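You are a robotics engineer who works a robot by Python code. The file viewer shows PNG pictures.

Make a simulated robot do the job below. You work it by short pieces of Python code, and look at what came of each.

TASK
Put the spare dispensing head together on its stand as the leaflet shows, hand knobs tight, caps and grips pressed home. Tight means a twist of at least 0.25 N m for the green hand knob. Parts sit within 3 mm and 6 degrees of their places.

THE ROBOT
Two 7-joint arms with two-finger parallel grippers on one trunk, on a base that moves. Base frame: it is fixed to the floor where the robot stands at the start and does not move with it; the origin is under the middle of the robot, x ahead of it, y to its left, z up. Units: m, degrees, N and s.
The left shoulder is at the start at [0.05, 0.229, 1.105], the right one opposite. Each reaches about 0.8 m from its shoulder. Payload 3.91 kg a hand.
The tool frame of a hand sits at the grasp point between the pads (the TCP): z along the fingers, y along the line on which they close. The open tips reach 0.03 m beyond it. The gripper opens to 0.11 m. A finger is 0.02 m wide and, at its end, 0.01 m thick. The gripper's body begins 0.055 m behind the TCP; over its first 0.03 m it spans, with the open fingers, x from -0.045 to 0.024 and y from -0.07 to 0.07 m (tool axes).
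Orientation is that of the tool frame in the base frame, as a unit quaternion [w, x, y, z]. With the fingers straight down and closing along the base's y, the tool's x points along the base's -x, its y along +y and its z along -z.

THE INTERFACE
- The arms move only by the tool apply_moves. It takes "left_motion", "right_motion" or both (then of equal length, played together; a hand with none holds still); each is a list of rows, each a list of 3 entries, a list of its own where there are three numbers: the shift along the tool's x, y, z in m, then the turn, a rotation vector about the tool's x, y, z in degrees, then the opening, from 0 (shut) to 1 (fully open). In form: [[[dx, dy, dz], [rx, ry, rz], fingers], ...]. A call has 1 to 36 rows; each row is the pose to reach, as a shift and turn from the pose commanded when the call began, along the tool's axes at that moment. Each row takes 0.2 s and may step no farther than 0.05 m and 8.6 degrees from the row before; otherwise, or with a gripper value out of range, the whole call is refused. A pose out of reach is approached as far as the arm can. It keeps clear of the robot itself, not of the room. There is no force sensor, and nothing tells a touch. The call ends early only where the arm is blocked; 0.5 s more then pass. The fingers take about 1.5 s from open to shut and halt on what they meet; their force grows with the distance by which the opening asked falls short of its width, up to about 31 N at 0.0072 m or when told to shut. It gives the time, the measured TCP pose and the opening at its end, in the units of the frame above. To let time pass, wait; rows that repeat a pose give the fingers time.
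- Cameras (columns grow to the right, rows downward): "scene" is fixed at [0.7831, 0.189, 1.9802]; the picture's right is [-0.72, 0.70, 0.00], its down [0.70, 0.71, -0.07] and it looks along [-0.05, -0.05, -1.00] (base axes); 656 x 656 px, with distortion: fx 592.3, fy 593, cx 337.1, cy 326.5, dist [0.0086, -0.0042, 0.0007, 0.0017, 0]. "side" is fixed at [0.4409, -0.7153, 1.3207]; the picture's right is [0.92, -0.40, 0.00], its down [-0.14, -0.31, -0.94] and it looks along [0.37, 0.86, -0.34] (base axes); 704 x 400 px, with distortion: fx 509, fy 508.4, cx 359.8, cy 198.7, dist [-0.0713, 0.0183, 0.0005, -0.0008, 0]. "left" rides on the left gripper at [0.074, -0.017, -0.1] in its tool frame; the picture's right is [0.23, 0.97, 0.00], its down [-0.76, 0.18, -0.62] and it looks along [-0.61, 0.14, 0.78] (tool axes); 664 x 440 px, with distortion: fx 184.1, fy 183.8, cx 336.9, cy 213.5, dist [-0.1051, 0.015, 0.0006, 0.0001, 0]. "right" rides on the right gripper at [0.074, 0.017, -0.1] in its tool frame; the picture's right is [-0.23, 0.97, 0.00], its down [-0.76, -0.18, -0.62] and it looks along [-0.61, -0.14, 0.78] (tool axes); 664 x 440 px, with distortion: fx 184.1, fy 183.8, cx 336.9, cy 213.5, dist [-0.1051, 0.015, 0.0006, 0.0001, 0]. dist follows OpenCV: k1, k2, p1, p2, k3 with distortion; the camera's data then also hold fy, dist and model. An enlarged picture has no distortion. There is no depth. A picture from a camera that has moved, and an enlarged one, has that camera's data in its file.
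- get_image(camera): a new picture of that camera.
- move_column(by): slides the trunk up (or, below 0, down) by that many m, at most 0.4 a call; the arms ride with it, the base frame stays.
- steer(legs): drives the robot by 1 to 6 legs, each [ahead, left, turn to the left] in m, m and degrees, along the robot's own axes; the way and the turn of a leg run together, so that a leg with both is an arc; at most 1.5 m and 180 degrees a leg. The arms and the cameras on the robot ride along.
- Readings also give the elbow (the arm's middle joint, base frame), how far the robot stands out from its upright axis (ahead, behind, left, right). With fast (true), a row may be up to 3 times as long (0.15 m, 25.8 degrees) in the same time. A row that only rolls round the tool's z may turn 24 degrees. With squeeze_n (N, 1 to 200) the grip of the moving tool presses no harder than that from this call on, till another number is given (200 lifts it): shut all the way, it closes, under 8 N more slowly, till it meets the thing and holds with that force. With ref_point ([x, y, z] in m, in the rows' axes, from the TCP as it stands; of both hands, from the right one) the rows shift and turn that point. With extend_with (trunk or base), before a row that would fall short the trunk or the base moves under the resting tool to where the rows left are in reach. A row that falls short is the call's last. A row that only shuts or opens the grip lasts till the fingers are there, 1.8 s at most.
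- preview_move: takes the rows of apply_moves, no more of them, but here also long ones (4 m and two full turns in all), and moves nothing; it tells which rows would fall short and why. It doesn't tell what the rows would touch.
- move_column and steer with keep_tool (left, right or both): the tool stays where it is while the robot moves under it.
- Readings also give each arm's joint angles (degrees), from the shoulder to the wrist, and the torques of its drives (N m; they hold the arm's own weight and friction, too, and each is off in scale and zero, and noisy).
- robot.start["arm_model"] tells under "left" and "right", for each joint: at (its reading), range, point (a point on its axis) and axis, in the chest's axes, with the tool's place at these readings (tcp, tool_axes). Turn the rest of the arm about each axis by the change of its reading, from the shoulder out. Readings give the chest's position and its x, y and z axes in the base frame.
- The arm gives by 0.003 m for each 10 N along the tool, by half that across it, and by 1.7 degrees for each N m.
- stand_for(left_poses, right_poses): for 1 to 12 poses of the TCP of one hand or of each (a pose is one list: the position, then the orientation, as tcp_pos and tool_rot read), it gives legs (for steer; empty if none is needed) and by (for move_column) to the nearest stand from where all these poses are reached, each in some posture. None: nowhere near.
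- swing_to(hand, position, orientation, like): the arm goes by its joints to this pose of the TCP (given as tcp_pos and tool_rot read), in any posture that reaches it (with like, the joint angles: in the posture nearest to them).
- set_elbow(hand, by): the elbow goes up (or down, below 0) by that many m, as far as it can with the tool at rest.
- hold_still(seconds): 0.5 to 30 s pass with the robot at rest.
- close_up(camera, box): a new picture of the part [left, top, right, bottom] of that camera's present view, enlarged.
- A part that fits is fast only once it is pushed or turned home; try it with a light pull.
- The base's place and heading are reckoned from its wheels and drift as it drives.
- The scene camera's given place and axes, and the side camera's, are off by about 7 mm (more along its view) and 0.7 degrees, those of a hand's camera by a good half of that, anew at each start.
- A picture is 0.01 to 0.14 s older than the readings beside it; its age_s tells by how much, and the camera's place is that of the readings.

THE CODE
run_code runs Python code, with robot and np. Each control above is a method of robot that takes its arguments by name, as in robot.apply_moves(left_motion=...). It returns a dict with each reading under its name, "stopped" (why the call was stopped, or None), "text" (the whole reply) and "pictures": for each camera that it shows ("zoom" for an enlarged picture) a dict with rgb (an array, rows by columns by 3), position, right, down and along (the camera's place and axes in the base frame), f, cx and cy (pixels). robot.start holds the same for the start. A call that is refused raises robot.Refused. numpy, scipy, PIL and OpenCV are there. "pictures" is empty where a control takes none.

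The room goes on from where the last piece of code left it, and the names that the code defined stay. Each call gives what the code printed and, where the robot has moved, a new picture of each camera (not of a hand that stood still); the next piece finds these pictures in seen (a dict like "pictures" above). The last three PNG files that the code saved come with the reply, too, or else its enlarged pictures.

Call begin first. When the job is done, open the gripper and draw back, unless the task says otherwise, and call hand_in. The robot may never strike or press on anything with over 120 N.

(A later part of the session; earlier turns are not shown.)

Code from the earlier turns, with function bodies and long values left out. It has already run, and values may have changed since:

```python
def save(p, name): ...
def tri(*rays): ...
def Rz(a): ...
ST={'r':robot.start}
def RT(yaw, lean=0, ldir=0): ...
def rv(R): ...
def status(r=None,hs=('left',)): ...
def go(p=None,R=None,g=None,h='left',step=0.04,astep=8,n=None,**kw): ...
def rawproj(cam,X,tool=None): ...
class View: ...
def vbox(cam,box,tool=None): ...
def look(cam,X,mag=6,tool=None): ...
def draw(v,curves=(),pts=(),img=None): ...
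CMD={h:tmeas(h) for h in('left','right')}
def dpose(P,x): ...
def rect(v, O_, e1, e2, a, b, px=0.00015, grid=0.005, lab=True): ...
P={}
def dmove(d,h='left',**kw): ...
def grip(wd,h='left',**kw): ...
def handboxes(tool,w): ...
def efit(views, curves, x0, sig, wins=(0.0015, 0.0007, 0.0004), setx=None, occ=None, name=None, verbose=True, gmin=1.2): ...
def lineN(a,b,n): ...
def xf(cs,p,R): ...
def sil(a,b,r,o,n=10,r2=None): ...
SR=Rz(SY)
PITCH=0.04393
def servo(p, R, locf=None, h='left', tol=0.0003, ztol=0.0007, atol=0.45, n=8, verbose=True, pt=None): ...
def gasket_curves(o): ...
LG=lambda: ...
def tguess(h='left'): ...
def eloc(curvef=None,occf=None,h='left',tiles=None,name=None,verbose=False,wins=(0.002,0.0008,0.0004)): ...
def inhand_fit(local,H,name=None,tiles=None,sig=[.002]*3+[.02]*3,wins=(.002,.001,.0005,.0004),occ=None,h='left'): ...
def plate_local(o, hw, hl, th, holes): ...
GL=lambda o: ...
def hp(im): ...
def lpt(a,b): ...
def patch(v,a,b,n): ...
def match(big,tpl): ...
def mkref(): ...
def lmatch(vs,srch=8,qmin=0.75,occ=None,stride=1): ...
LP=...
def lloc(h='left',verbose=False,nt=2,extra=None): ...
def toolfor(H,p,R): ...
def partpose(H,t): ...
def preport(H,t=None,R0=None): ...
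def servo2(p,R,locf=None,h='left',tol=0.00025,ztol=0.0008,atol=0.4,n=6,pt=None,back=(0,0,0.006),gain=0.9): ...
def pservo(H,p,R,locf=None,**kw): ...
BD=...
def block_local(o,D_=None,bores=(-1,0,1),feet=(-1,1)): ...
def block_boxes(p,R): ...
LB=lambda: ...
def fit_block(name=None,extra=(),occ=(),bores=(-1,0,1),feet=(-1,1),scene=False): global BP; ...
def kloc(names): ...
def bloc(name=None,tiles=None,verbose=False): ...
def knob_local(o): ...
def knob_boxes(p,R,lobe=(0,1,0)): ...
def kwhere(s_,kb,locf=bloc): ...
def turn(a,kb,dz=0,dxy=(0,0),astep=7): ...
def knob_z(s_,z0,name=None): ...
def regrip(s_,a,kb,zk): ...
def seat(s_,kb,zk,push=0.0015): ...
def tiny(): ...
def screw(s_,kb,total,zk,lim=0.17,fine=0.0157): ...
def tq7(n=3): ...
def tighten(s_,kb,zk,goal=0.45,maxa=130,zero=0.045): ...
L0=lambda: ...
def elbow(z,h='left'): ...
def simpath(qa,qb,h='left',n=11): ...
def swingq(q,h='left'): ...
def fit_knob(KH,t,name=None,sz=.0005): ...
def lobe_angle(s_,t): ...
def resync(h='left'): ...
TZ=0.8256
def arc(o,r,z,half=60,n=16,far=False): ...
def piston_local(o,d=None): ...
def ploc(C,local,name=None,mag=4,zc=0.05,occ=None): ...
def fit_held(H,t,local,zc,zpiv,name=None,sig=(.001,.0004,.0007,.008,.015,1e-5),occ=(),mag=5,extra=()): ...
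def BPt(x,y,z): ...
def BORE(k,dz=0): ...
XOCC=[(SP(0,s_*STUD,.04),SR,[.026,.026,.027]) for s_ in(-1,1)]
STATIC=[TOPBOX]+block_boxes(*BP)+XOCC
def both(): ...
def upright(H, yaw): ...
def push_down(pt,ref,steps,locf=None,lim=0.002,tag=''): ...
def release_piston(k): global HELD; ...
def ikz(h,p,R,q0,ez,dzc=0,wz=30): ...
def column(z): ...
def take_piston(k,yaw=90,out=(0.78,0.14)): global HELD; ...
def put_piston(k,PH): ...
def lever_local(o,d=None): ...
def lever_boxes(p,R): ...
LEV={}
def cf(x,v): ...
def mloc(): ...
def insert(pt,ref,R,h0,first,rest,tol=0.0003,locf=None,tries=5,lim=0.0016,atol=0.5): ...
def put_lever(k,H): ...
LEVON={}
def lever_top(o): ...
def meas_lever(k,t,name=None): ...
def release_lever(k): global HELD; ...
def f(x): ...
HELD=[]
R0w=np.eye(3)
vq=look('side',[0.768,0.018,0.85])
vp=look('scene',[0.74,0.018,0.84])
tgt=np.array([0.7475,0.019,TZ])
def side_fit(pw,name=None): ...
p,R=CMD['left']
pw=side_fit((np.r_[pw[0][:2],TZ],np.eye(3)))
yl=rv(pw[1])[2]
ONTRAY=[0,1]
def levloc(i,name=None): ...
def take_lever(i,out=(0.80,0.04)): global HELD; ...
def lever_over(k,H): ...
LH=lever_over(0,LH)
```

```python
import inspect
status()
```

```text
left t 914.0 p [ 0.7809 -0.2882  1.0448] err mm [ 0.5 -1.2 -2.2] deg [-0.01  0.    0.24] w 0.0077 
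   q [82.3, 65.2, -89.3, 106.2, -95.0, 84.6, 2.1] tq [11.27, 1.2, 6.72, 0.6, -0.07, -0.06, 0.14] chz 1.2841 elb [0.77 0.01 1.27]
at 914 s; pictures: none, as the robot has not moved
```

```python
e,lag=put_lever(0,LH);print(e,lag)
assert abs(e[2])<0.0008
release_lever(0)
```

```text
servo 1.65 0.79 0.72 0.78 0.32 0.39 0.44 0.45 0.42 -> left [-0.38  0.17  0.48] [-0.08  0.05  0.01]
  at [ 0.39 -0.18 23.02] lag 0.0 tq [11.54, 0.88, 6.55, 0.46, -0.07, -0.07] w 0.0077
  at [ 0.43 -0.17 21.71] lag 0.7 tq [10.99, 0.3, 6.32, 0.42, -0.12, -0.12] w 0.0077
  at [-0.4  -0.44 20.36] lag 1.3 tq [11.15, 0.3, 6.67, 0.15, -0.09, -0.1] w 0.0077
  at [-0.36 -0.46 18.22] lag 1.2 tq [10.93, 0.59, 6.44, 0.33, -0.12, -0.13] w 0.0077
  at [-0.35 -0.46 18.24] lag 0.0 tq [10.93, 0.59, 6.44, 0.33, -0.12, -0.13] w 0.0077
  at [-0.22 -0.39 13.74] lag 0.5 tq [10.66, 1.01, 6.54, 0.34, -0.13, -0.13] w 0.0077
  at [-0.29 -0.36  7.63] lag -0.6 tq [11.17, 0.7, 6.52, 0.44, -0.14, -0.06] w 0.0077
  at [0.26 0.52 4.38] lag 0.1 tq [10.67, 1.1, 6.25, 0.15, -0.12, -0.01] w 0.0077
  at [0.53 0.55 1.82] lag -0.4 tq [10.97, 0.81, 6.67, 0.41, -0.12, -0.06] w 0.0077
  at [-0.3   0.14  0.29] lag -0.5 tq [10.85, 0.68, 6.59, 0.23, -0.12, -0.15] w 0.0077
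  at [-0.23  0.16  0.14] lag 0.4 tq [9.67, 0.56, 6.05, 0.13, -0.2, -0.28] w 0.0077
[-0.0002  0.0002  0.0001] 0.0003989069563058445
efit n 144 inl 0.74 x [-0.14 -0.34 -0.06 -6.07  0.26  8.11] sd [0.04 0.08 0.05 1.72 0.99 1.83]
at 926 s; pictures: scene, left, side, b.png
```

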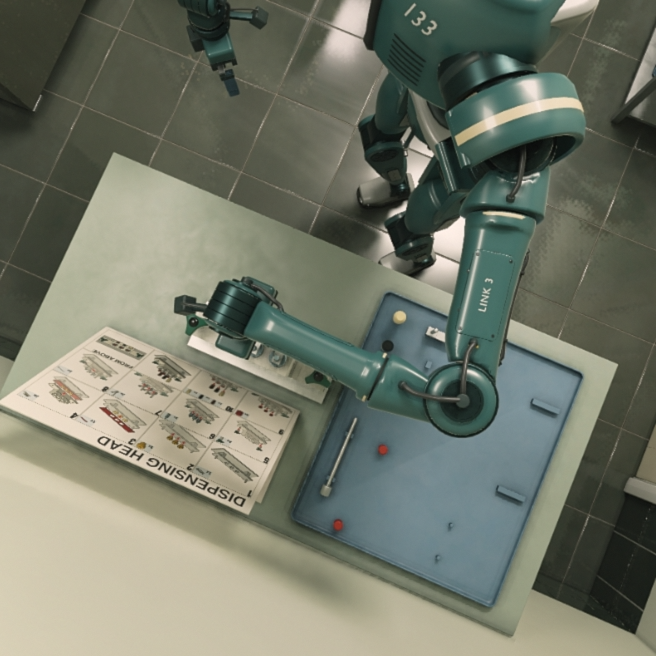

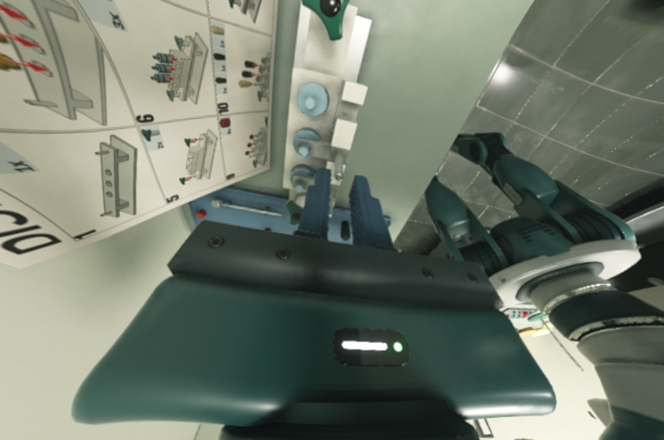

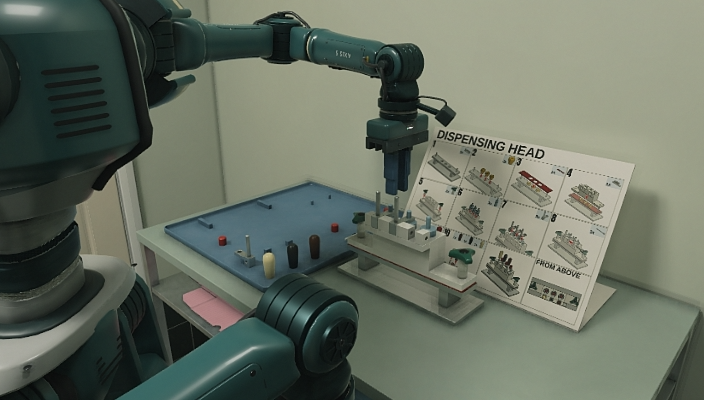

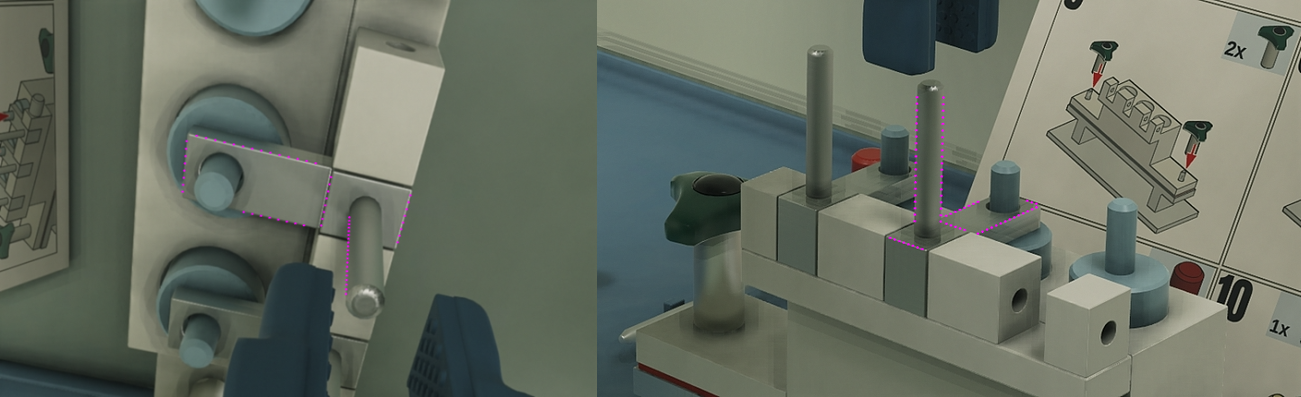

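```python
print(CMD['left'][0],ONTRAY)
go([0.785,-0.286,1.10]);go([0.79,-0.05,1.09]);go([0.77,0.02,0.98],RT(180));status()
print(LEV[0][0],rv(LEV[0][1]))
LH=take_lever(0);status()
```

```text
[ 0.7799 -0.2859  1.0568] [0]
left t 931.3 p [0.7689 0.0189 0.9798] err mm [-1.1 -1.1 -0.2] deg [0.04 0.22 0.1 ] w 0.0177 
   q [84.2, 119.3, -108.6, 121.7, -100.3, 68.5, 54.1] tq [-0.3, 0.84, 5.42, 0.61, -0.1, 0.05, 0.12] chz 1.2765 elb [0.59 0.23 1.28]
[ 0.6492 -0.0016  0.8256] [ 0.      0.     90.8515]
left t 933.2 p [ 0.6475 -0.0043  0.9455] err mm [-1.6 -2.7  0.9] deg [-0.    0.   -0.17] w 0.0216 
   q [81.5, 123.5, -125.6, 141.7, -123.2, 61.3, 76.3] tq [-1.51, 1.14, 3.23, 2.07, 0.0, -0.04, 0.03] chz 1.2779 elb [0.57 0.24 1.29]
{'n': 149, 'inl': 0.6375838926174496, 'sd': array([0.0001, 0.0001, 0.0002, 0.0009, 0.0012, 0.0009])}
 servo 0.95 0.65 -> left [-0.63 -0.17 -0.08] [-0.05 -0.15  0.14]
 servo 1.29/0.26 0.37/0.29 -> left [ 0.36  0.08 -0.15] [-0.12 -0.13  0.23]
{'n': 137, 'inl': 0.6642335766423357, 'sd': array([0.0001, 0.    , 0.0001, 0.0008, 0.0012, 0.0009])}
w 0.0076
[0.0005 0.0001 0.0591]
left t 942.1 p [0.8015 0.0417 1.0004] err mm [1.5 1.7 0.4] deg [-0.09  0.13 -0.28] w 0.0076 
   q [66.6, 118.3, -93.8, 115.0, -90.1, 63.3, 47.0] tq [0.09, 5.34, 5.45, 0.03, -0.14, -0.11, 0.14] chz 1.2751 elb [0.6  0.22 1.33]
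at 942 s; pictures: scene, left, side, 3081_zoom.png, 3084_zoom.png, 3086_zoom.png
```

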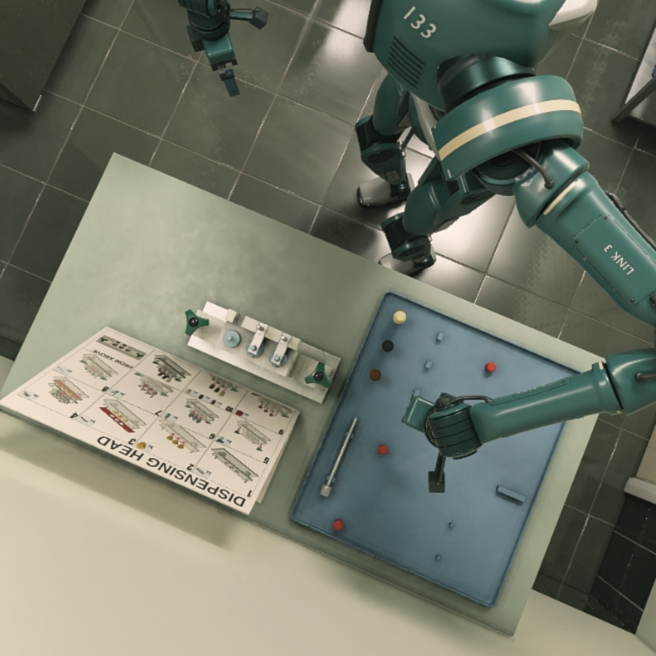

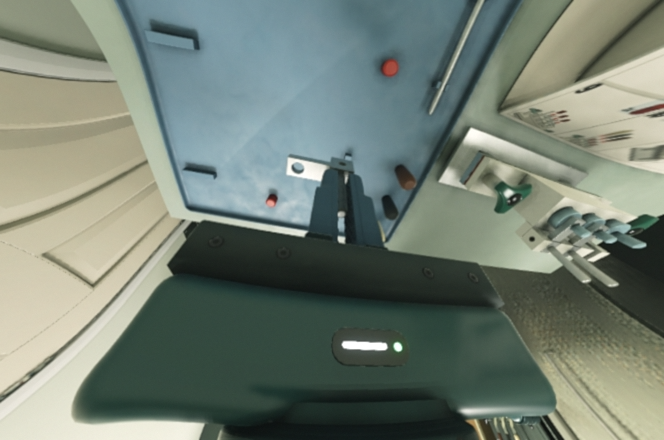

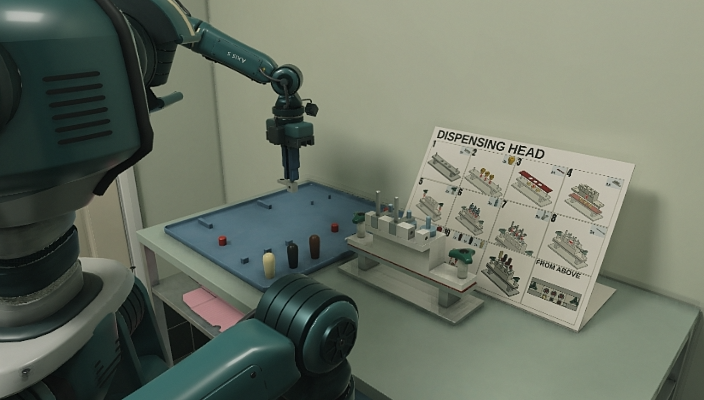

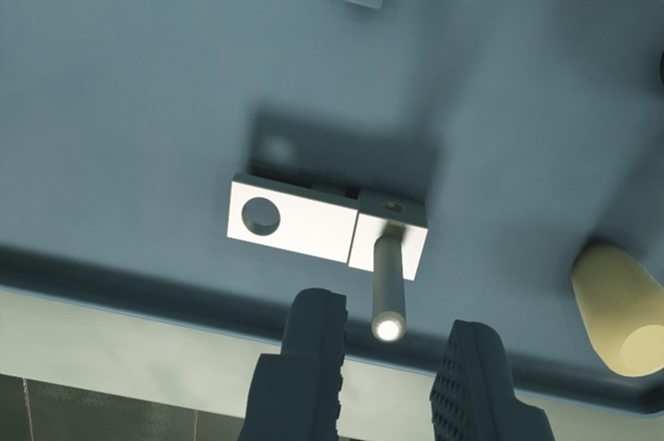

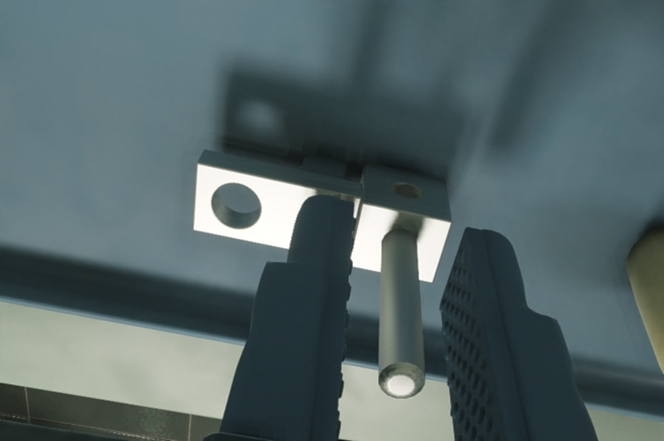

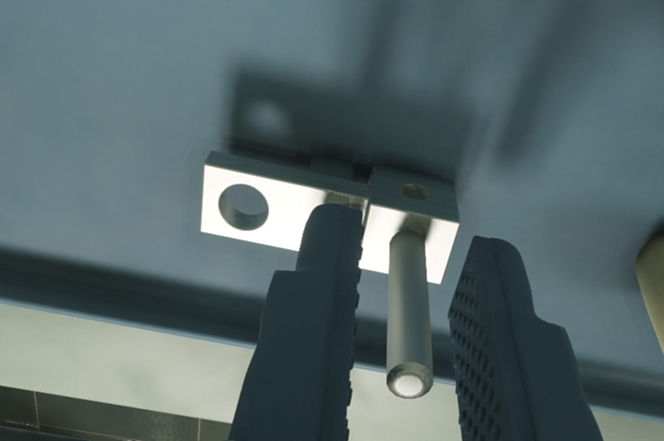

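```python
go([0.80,0.04,1.06]);LH=lever_over(-1,LH);print(ST['efit'])
```

```text
left t 951.1 p [ 0.7793 -0.3292  1.0496] err mm [-1.6  0.6  2.7] deg [0.18 0.05 0.05] w 0.0076 
   q [83.1, 57.4, -87.8, 99.7, -94.4, 87.4, 3.0] tq [12.7, 0.98, 6.84, 0.7, -0.15, -0.11, 0.16] chz 1.2766 elb [ 0.77 -0.03  1.25]
efit n 242 inl 0.79 x [ 0.41 -0.04 -0.66 -2.44 -0.92  1.2 ] sd [0.08 0.04 0.03 1.16 2.22 1.  ]
[ 0.21  0.12 -0.  ]
{'n': 242, 'inl': 0.7851239669421488, 'sd': array([0.0001, 0.    , 0.    , 0.0012, 0.0022, 0.001 ])}
at 951 s; pictures: scene, left, side, a.png
```

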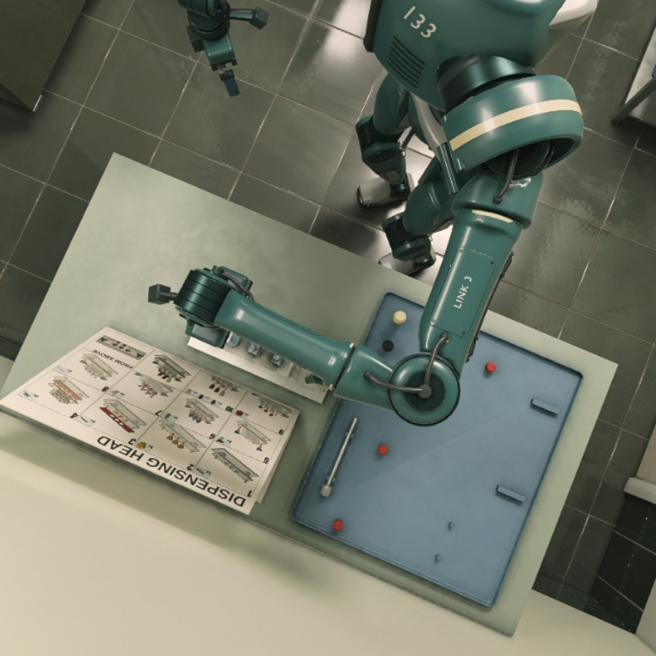

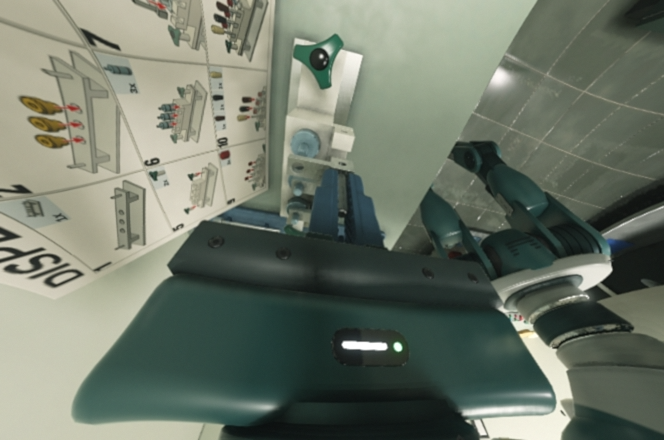

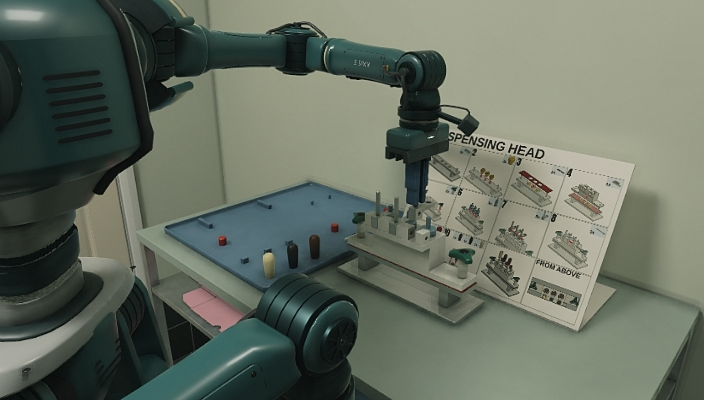

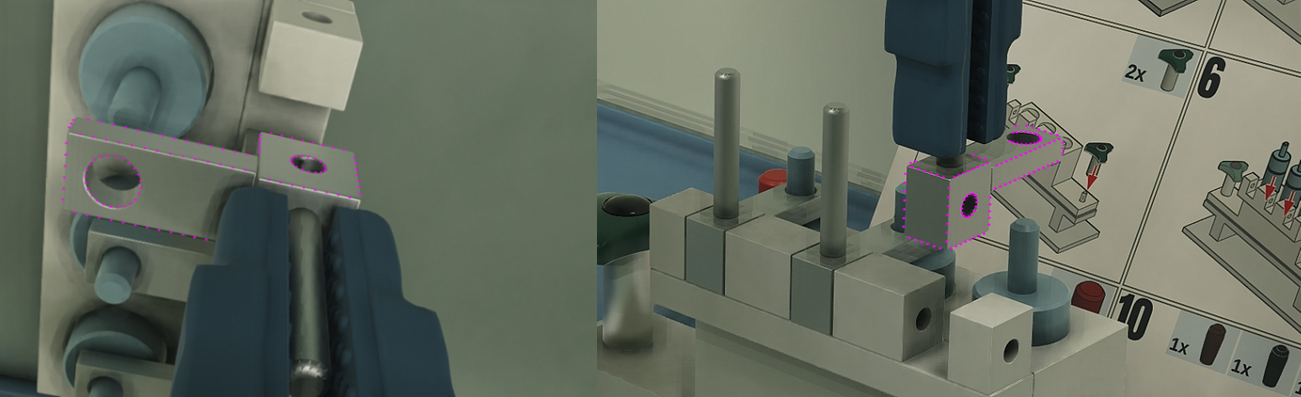

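```python
e,lag=put_lever(-1,LH);print(e,lag)
assert abs(e[2])<0.0008
release_lever(-1)
for k in (1,0,-1):
    print(k,np.round((LEVON[k][0]-BPt(-BD['px'],k*PITCH,BD['ht']))@SR*1e3,2),np.round(rv(SR.T@LEVON[k][1]),2))
```

```text
servo 1.38 0.37 0.47 0.49 1.05 0.66 0.44 0.72 0.38 -> left [ 0.03 -0.38 -0.32] [-0.15 -0.1   0.01]
  at [-0.04  0.36 23.82] lag 0.0 tq [12.64, 1.69, 6.72, 0.5, -0.12, -0.16] w 0.0076
  at [ 0.1   0.38 21.33] lag -0.5 tq [12.49, 0.86, 6.53, 0.39, -0.12, -0.09] w 0.0076
  at [ 0.15  0.32 19.81] lag -0.0 tq [12.33, 0.8, 6.51, 0.36, -0.16, -0.09] w 0.0076
  at [ 0.12  0.19 17.76] lag -0.1 tq [12.4, 1.08, 6.64, 0.58, -0.09, -0.05] w 0.0076
  at [ 0.13  0.17 17.74] lag 0.0 tq [12.4, 1.08, 6.64, 0.58, -0.09, -0.05] w 0.0076
  at [ 0.28  0.2  13.15] lag 0.4 tq [12.37, 1.08, 6.59, 0.43, -0.1, -0.09] w 0.0076
  at [0.03 0.51 7.28] lag -0.5 tq [11.84, 1.23, 6.25, 0.45, -0.06, 0.15] w 0.0076
  at [0.17 0.46 3.18] lag -0.6 tq [12.41, 1.09, 6.38, 0.77, -0.11, -0.01] w 0.0076
  at [-0.26  0.49  1.91] lag 0.2 tq [11.68, 1.36, 6.11, 0.24, -0.03, 0.23] w 0.0076
  at [-0.22  0.49  0.17] lag -0.1 tq [12.21, 1.43, 6.55, 0.45, -0.05, 0.09] w 0.0076
  at [ 0.09 -0.09  0.14] lag 0.9 tq [11.4, 1.8, 5.53, 0.81, -0.06, -0.1] w 0.0076
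[ 0.0001 -0.0001  0.0001] 0.0008979385552924102
efit n 138 inl 0.80 x [ 0.17 -0.44 -0.1  -4.03 -0.26 11.15] sd [0.04 0.08 0.05 1.65 1.02 1.89]
1 [ 0.2   0.03 -0.06] [-0.24  0.01  0.2 ]
0 [-0.15 -0.34 -0.06] [-0.35  0.02  0.46]
-1 [ 0.17 -0.45 -0.1 ] [-0.23 -0.01  0.64]
at 964 s; pictures: scene, left, side, b.png
```

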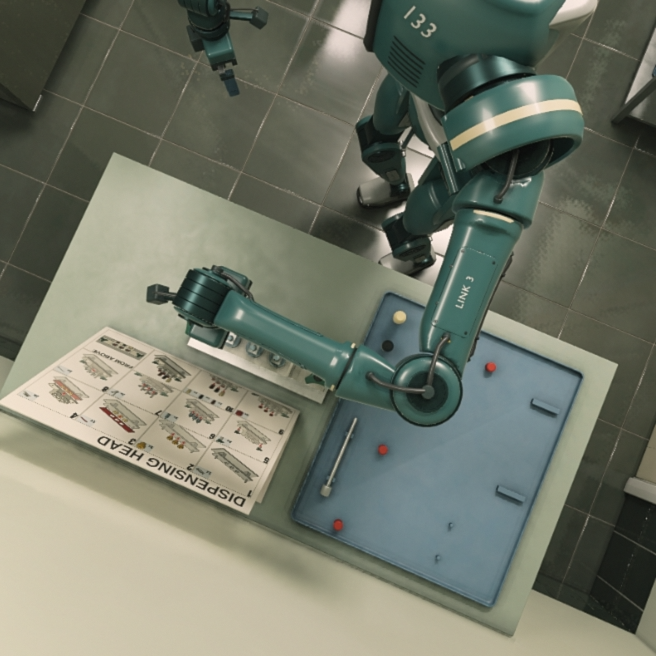

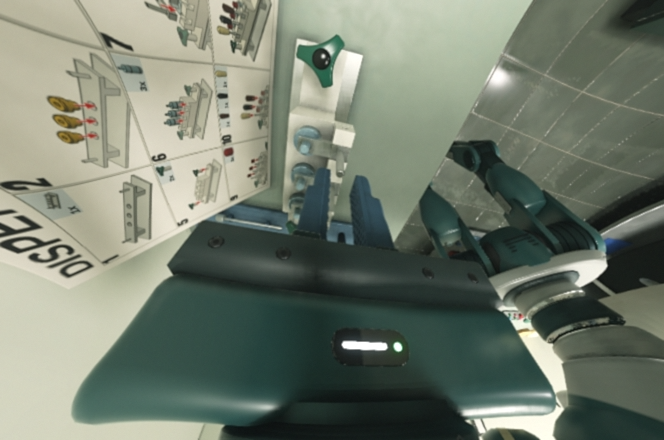

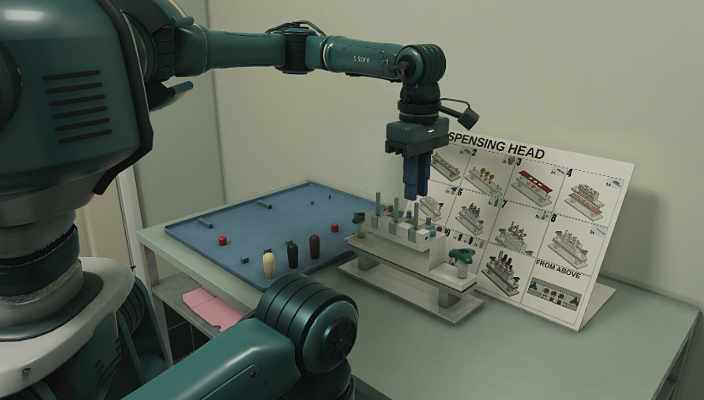

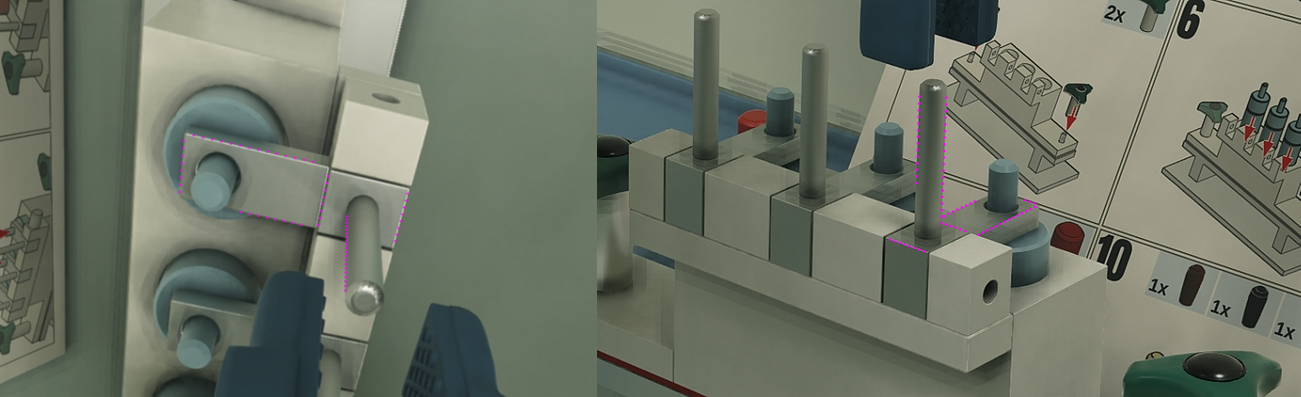

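```python
go([0.785,-0.33,1.10])
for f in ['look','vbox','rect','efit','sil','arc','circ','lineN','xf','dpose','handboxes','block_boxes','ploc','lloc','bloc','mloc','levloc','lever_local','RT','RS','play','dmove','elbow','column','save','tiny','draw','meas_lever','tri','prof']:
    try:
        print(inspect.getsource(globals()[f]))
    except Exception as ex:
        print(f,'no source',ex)
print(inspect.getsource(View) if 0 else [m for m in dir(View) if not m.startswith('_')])
print(P)
```

```text
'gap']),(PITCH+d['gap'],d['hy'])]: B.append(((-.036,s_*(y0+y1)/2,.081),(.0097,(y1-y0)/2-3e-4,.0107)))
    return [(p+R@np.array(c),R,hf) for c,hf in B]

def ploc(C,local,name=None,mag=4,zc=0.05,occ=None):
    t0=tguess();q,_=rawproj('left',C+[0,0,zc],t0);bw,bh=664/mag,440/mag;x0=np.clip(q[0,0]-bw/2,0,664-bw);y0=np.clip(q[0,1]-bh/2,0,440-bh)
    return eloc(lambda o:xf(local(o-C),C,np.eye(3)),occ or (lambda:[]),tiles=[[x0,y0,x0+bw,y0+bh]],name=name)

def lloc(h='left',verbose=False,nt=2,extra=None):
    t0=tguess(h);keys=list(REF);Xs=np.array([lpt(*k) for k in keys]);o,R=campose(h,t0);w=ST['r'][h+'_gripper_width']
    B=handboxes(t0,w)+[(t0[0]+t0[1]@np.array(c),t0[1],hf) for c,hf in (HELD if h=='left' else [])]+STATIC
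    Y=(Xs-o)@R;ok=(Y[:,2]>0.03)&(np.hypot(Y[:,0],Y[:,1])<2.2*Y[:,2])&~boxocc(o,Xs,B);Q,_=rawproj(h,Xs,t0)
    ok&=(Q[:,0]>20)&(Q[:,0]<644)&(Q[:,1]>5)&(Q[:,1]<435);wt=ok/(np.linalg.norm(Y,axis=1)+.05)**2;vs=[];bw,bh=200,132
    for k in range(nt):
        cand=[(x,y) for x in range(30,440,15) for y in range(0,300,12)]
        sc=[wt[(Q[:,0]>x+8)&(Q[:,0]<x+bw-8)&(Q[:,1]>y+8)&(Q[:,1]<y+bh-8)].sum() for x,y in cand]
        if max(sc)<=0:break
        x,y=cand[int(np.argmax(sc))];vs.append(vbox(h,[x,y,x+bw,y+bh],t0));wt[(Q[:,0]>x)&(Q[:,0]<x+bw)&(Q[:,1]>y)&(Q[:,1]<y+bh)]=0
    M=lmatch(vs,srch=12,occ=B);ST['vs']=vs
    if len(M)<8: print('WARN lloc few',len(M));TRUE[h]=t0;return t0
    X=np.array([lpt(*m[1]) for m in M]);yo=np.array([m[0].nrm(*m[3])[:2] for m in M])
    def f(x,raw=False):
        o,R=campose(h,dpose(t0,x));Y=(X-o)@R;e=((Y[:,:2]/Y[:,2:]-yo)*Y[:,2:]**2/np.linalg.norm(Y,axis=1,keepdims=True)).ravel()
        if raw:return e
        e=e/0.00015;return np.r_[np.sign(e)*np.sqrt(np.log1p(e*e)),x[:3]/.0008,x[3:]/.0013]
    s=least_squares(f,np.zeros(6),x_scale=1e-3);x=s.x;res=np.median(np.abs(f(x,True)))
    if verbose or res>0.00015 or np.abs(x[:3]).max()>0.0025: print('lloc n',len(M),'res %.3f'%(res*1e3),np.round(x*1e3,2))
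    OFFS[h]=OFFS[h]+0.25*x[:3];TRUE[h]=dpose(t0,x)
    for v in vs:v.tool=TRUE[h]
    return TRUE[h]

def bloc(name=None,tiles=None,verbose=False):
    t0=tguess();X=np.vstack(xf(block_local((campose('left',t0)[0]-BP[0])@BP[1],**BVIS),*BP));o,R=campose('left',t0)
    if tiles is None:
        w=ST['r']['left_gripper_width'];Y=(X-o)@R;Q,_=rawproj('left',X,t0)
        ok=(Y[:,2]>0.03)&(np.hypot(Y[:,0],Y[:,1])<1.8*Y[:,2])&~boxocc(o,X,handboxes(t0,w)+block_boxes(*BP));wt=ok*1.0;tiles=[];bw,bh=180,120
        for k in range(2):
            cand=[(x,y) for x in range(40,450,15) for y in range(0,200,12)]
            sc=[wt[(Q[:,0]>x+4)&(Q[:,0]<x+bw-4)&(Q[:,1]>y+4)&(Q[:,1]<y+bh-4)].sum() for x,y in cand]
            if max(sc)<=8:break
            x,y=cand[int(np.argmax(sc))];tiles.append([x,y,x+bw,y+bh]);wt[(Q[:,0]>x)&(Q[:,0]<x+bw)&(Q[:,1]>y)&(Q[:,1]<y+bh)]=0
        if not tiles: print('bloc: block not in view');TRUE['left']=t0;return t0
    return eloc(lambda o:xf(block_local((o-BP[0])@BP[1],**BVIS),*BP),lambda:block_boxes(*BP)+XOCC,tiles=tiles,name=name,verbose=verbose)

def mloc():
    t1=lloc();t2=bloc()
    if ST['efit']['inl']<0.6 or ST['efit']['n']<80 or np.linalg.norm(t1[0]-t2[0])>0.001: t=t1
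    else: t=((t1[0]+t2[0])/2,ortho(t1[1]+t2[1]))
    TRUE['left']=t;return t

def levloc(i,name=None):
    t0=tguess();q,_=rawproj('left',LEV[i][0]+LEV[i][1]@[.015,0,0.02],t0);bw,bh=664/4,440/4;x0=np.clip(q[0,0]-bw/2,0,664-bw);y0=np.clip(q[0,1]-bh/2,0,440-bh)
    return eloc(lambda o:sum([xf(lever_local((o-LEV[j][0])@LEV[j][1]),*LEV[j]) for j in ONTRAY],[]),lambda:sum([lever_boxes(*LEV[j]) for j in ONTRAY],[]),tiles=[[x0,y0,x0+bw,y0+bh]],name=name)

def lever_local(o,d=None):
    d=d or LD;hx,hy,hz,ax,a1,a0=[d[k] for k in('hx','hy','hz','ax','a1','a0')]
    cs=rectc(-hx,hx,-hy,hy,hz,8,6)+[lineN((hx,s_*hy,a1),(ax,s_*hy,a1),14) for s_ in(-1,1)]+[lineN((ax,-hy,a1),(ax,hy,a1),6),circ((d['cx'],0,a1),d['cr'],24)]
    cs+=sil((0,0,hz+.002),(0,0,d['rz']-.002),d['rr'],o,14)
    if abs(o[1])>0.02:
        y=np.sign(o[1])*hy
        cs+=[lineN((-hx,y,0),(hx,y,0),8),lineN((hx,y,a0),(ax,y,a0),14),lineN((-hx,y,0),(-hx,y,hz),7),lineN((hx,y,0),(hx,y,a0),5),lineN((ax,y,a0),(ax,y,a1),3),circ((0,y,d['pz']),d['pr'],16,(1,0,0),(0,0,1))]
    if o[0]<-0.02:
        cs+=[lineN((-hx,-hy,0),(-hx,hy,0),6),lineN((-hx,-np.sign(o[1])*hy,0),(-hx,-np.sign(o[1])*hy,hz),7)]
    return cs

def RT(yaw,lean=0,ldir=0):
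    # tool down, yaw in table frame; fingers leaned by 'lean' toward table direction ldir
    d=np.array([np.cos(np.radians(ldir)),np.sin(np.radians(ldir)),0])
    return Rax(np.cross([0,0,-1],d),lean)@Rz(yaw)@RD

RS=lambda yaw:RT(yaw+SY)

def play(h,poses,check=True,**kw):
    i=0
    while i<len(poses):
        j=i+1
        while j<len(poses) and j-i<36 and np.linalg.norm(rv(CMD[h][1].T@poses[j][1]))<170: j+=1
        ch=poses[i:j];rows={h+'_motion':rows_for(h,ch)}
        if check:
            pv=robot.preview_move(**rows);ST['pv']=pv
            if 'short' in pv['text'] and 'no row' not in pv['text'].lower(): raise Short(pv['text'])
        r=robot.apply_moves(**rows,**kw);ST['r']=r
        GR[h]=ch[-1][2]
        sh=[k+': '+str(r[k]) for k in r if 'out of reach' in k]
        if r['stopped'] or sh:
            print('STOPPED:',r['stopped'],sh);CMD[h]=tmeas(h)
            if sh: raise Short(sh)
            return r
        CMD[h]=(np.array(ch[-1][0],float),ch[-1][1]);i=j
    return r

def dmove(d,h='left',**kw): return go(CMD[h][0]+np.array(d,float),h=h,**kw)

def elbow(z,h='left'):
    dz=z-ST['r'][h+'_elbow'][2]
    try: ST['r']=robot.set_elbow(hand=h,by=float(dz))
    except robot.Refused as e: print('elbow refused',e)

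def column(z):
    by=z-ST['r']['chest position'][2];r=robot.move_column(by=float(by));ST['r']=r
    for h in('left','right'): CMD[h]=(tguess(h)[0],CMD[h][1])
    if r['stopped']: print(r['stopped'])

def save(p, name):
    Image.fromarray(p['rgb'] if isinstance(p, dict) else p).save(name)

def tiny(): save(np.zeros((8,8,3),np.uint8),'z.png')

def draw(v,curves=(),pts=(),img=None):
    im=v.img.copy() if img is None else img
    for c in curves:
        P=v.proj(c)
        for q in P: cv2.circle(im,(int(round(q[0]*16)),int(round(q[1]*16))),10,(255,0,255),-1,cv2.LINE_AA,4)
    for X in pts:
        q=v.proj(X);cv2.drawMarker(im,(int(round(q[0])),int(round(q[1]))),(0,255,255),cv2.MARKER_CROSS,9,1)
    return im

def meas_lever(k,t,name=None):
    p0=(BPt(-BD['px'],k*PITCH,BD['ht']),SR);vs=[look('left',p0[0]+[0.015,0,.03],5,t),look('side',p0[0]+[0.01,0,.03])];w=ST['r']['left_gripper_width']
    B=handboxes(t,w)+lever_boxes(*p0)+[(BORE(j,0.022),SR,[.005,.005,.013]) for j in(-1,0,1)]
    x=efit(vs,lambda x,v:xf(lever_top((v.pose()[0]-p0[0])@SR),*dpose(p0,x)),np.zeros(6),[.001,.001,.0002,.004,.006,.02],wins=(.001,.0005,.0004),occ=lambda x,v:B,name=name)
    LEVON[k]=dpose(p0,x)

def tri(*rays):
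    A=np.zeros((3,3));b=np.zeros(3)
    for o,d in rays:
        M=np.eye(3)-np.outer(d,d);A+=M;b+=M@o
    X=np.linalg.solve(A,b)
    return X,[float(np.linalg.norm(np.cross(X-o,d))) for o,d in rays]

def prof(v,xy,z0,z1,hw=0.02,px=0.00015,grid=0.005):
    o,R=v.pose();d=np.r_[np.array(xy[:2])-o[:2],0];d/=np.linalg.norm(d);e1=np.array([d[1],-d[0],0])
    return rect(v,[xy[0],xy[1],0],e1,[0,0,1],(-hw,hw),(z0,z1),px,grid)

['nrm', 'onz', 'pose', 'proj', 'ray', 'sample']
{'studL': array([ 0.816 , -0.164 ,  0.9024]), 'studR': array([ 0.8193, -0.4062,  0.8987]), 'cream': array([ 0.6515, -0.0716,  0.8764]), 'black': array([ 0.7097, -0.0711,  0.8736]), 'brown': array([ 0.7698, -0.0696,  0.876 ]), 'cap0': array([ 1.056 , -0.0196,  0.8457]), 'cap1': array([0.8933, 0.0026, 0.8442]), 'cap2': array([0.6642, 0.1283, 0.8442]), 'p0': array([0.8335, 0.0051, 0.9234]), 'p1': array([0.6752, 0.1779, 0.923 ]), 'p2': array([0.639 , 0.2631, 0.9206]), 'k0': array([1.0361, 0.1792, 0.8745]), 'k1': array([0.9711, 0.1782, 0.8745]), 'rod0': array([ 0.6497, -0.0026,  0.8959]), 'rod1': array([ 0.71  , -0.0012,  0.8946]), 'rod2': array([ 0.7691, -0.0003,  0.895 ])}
at 965 s; pictures: scene, left, side
```

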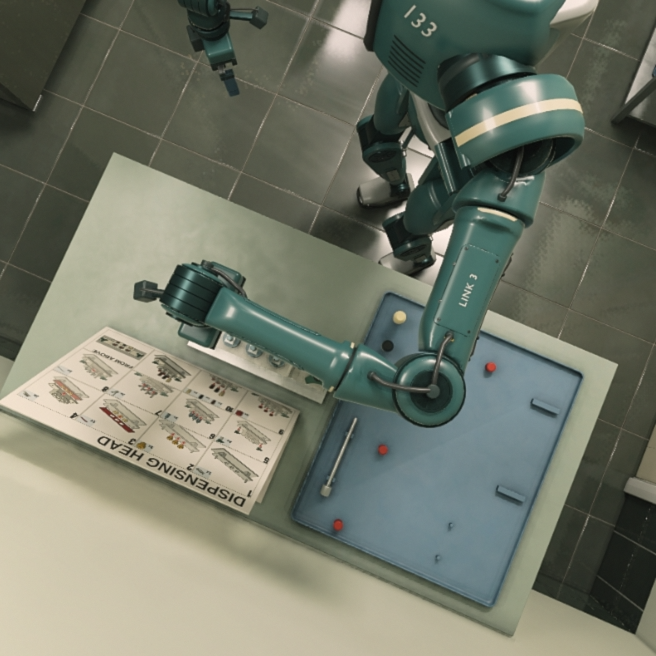

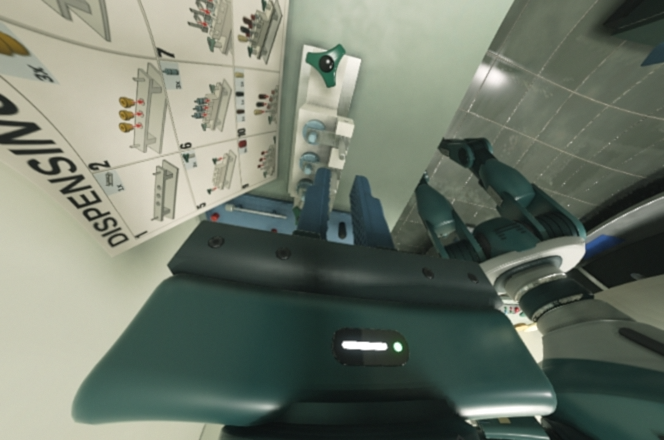

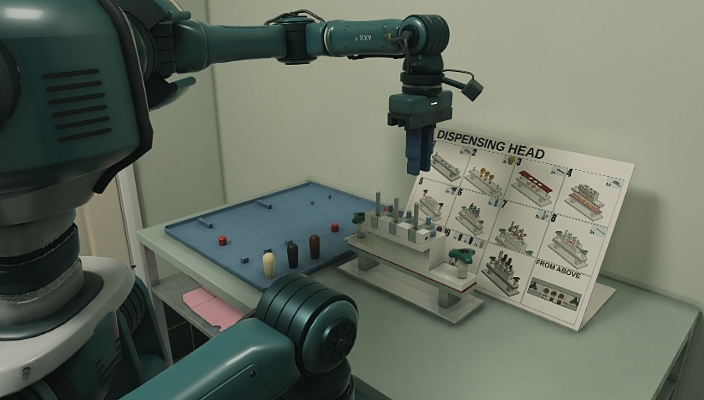

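```python
a=robot.close_up(camera='side',box=[478,205,618,315])['pictures']['zoom']['rgb'];save(a,'a.png')
b=robot.close_up(camera='left',box=[225,75,305,185])['pictures']['zoom']['rgb'];save(np.rot90(b,-1).copy(),'b.png')
c=robot.close_up(camera='scene',box=[285,405,405,545])['pictures']['zoom']['rgb'];save(c,'c.png')
```

```text
at 965 s; pictures: a.png, b.png, c.png
```

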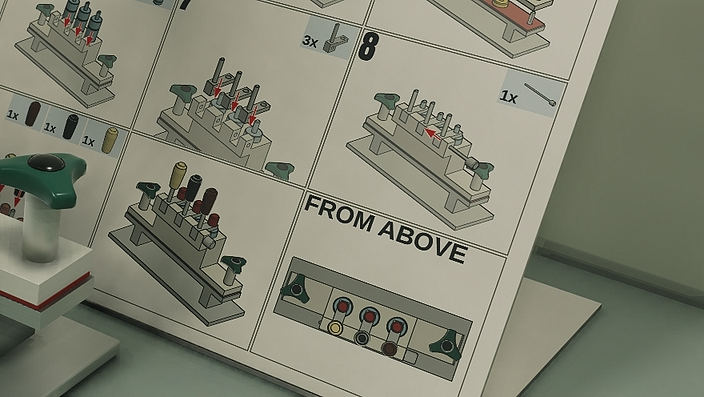

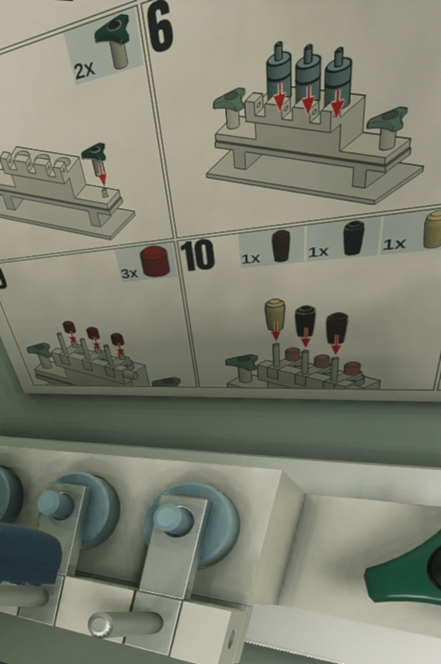

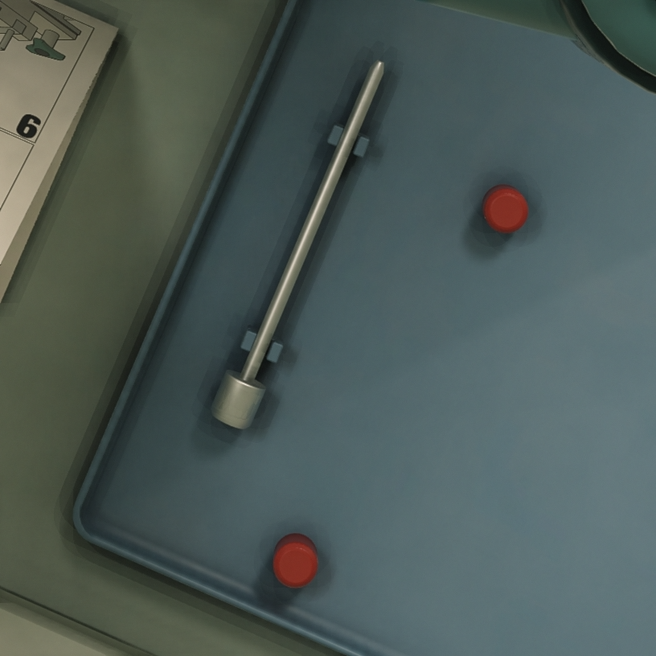

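```python
print(STATIC)
vs=look('scene',[0.94,-0.068,0.84],6);vs2=vbox('scene',[225,390,335,530])
im=rect(vs,[0,0,0.838],[1,0,0],[0,1,0],(0.84,1.03),(-0.09,-0.045),0.00015);save(im,'a.png')
vd=look('side',[0.94,-0.068,0.84],6);save(vd.img,'b.png')
save(vs2.img,'c.png')
```

```text
[(array([ 0.8166, -0.2861,  0.8698]), array([[ 0.9999, -0.0119,  0.    ],
       [ 0.0119,  0.9999,  0.    ],
       [ 0.    ,  0.    ,  1.    ]]), [0.0245, 0.14, 0.006]), (array([ 0.8163, -0.2857,  0.9129]), array([[ 0.9999, -0.0117, -0.0018],
       [ 0.0117,  0.9999, -0.0014],
       [ 0.0018,  0.0014,  1.    ]]), (np.float64(0.023643760879717608), np.float64(0.067447488055595), 0.0347)), (array([ 0.7813, -0.2862,  0.9418]), array([[ 0.9999, -0.0117, -0.0018],
       [ 0.0117,  0.9999, -0.0014],
       [ 0.0018,  0.0014,  1.    ]]), (0.0107, np.float64(0.067447488055595), 0.0057)), (array([ 0.7805, -0.3082,  0.9588]), array([[ 0.9999, -0.0117, -0.0018],
       [ 0.0117,  0.9999, -0.0014],
       [ 0.0018,  0.0014,  1.    ]]), (0.0097, np.float64(0.013121894408737062), 0.0107)), (array([ 0.7809, -0.3463,  0.9588]), array([[ 0.9999, -0.0117, -0.0018],
       [ 0.0117,  0.9999, -0.0014],
       [ 0.0018,  0.0014,  1.    ]]), (0.0097, np.float64(0.007337191232166031), 0.0107)), (array([ 0.78  , -0.2642,  0.9589]), array([[ 0.9999, -0.0117, -0.0018],
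       [ 0.0117,  0.9999, -0.0014],
       [ 0.0018,  0.0014,  1.    ]]), (0.0097, np.float64(0.013121894408737062), 0.0107)), (array([ 0.7795, -0.2261,  0.9589]), array([[ 0.9999, -0.0117, -0.0018],
       [ 0.0117,  0.9999, -0.0014],
       [ 0.0018,  0.0014,  1.    ]]), (0.0097, np.float64(0.007337191232166031), 0.0107)), (array([ 0.8181, -0.4077,  0.9153]), array([[ 0.9999, -0.0119,  0.    ],
       [ 0.0119,  0.9999,  0.    ],
       [ 0.    ,  0.    ,  1.    ]]), [0.026, 0.026, 0.027]), (array([ 0.8152, -0.1644,  0.9153]), array([[ 0.9999, -0.0119,  0.    ],
       [ 0.0119,  0.9999,  0.    ],
       [ 0.    ,  0.    ,  1.    ]]), [0.026, 0.026, 0.027])]
at 965 s; pictures: a.png, b.png, c.png
```

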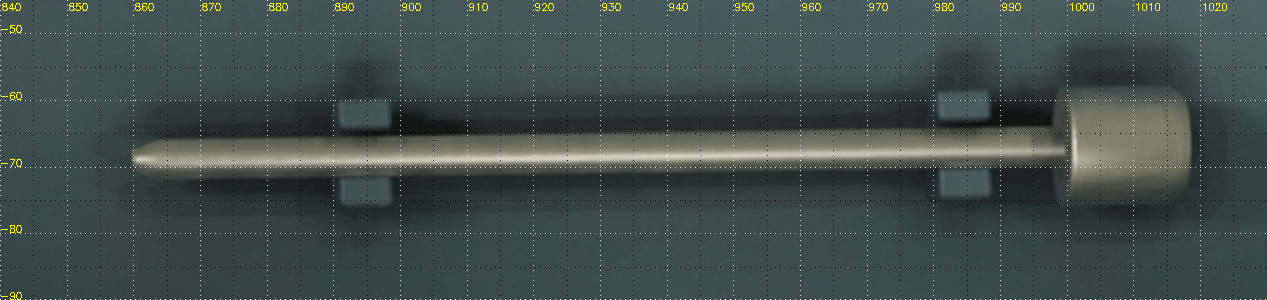

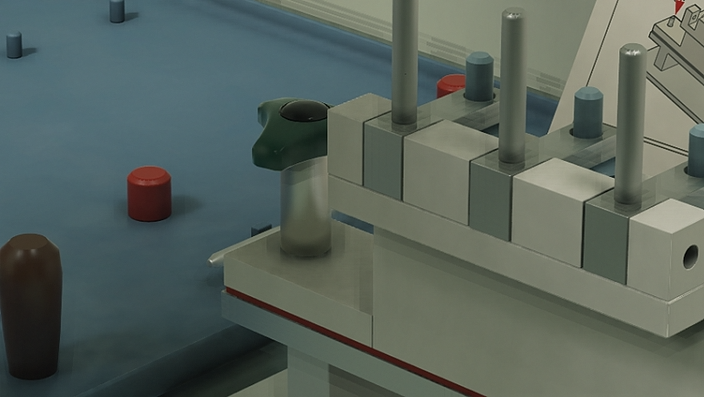

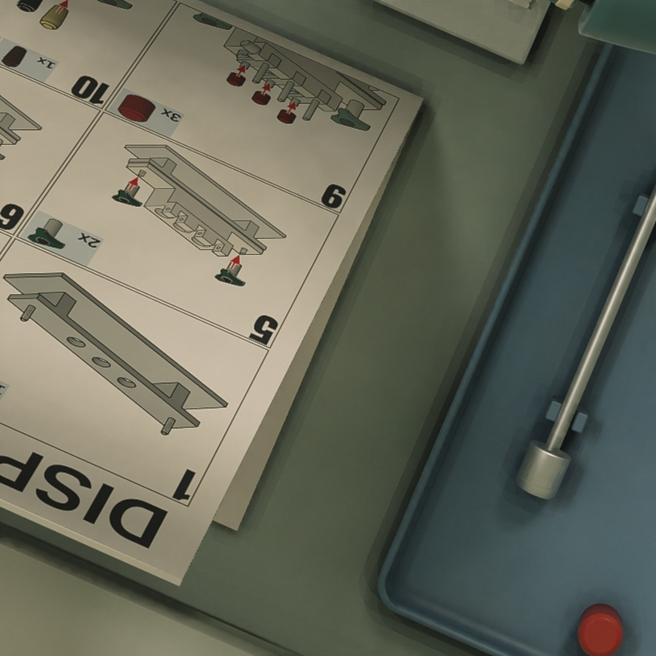

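```python
nL=np.cross(LP[1],LP[2])
def onleaf(v,x,y):
    o,d=v.ray(x,y);return o+d*((LP[0]-o)@nL)/(d@nL)
print(onleaf(vs2,181,584),onleaf(vs2,423,97),vs2.onz(237,530,0.823))
t=lloc();print(t[0])
vg=look('scene',t[0]+[0,0,0.1],3.5)
save(rect(vg,[t[0][0],t[0][1],t[0][2]+0.11],[1,0,0],[0,1,0],(-0.11,0.11),(-0.13,0.08),0.0003,0.01),'a.png')
vg=look('side',t[0]+[0,0,0.1],3);save(draw(vg,[xf([lineN((x,-y,z),(x,y,z),30)],*t)[0] for x,y,z in [(.024,.07,-.055),(.024,.07,-.085),(.03,.09,-.1)]]),'b.png')
print(tri(vs.ray(*vs.proj(np.array([0.860,-0.0688,0.838]))),vd.ray(208,261)))
```

```text
[ 1.0426 -0.1707  1.087 ] [ 0.892  -0.1734  0.8261] [ 1.0842 -0.1705  0.823 ]
[ 0.7836 -0.3299  1.1012]
(array([ 0.8598, -0.0687,  0.8386]), [0.00019710736653198046, 0.00019710736653218993])
at 965 s; pictures: a.png, b.png
```

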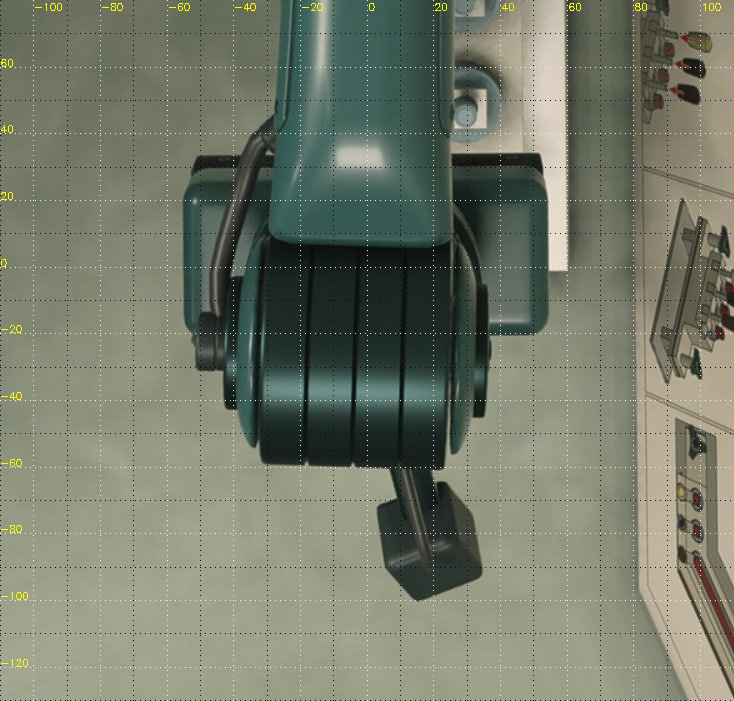

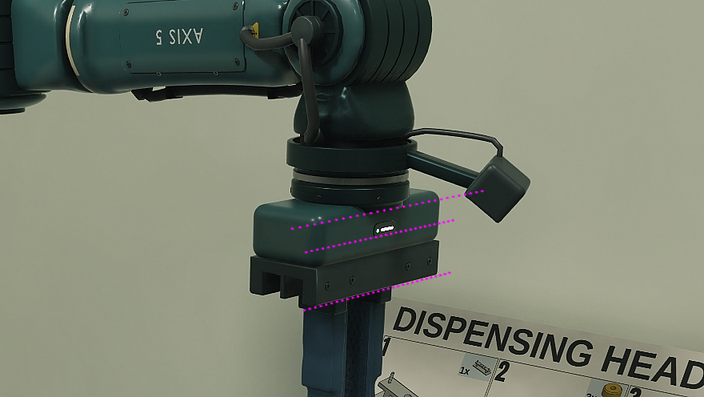

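```python
vw=vbox('scene',[480,520,656,656]);save(rect(vw,[0,0,0],[1,0,0],[0,1,0],(0.95,1.25),(0.45,0.95),0.001,0.025),'b.png');save(vw.img,'c.png')
PD=dict(L=0.139,hl=0.018,hr=0.009,r=0.003)
def pin_local(o,d=None,head=True):
    # x along the pin toward the tip; origin at the head's shoulder
    d=d or PD;cs=sil((0.003,0,0),(d['L']-0.007,0,0),d['r'],o,50)
    if head:
        cs+=sil((-d['hl']+.002,0,0),(-.002,0,0),d['hr'],o,10)
    return cs
PIN=(np.array([0.999,-0.0668,0.8386]),Rz(180.8))
def setd(x): PD.update(r=0.003+x[6],hr=0.009+x[7])
x=efit([vs],lambda x,v:xf(pin_local((v.pose()[0]-PIN[0])@PIN[1]),*dpose(PIN,x[:6])),np.zeros(8),[1e-5,.001,1e-5,1e-5,1e-5,.02,.0005,.0005],setx=setd,name='a.png')
print(dpose(PIN,x[:6])[0],PD)
```

```text
efit n 120 inl 0.92 x [-0.    0.73  0.    0.   -0.    0.42 -0.9   0.7 ] sd [0.01 0.02 0.01 0.01 0.01 0.29 0.01 0.04]
[ 0.999  -0.0661  0.8386] {'L': 0.139, 'hl': 0.018, 'hr': np.float64(0.009695321980453633), 'r': np.float64(0.0020970706976038167)}
at 965 s; pictures: b.png, c.png, a.png
```

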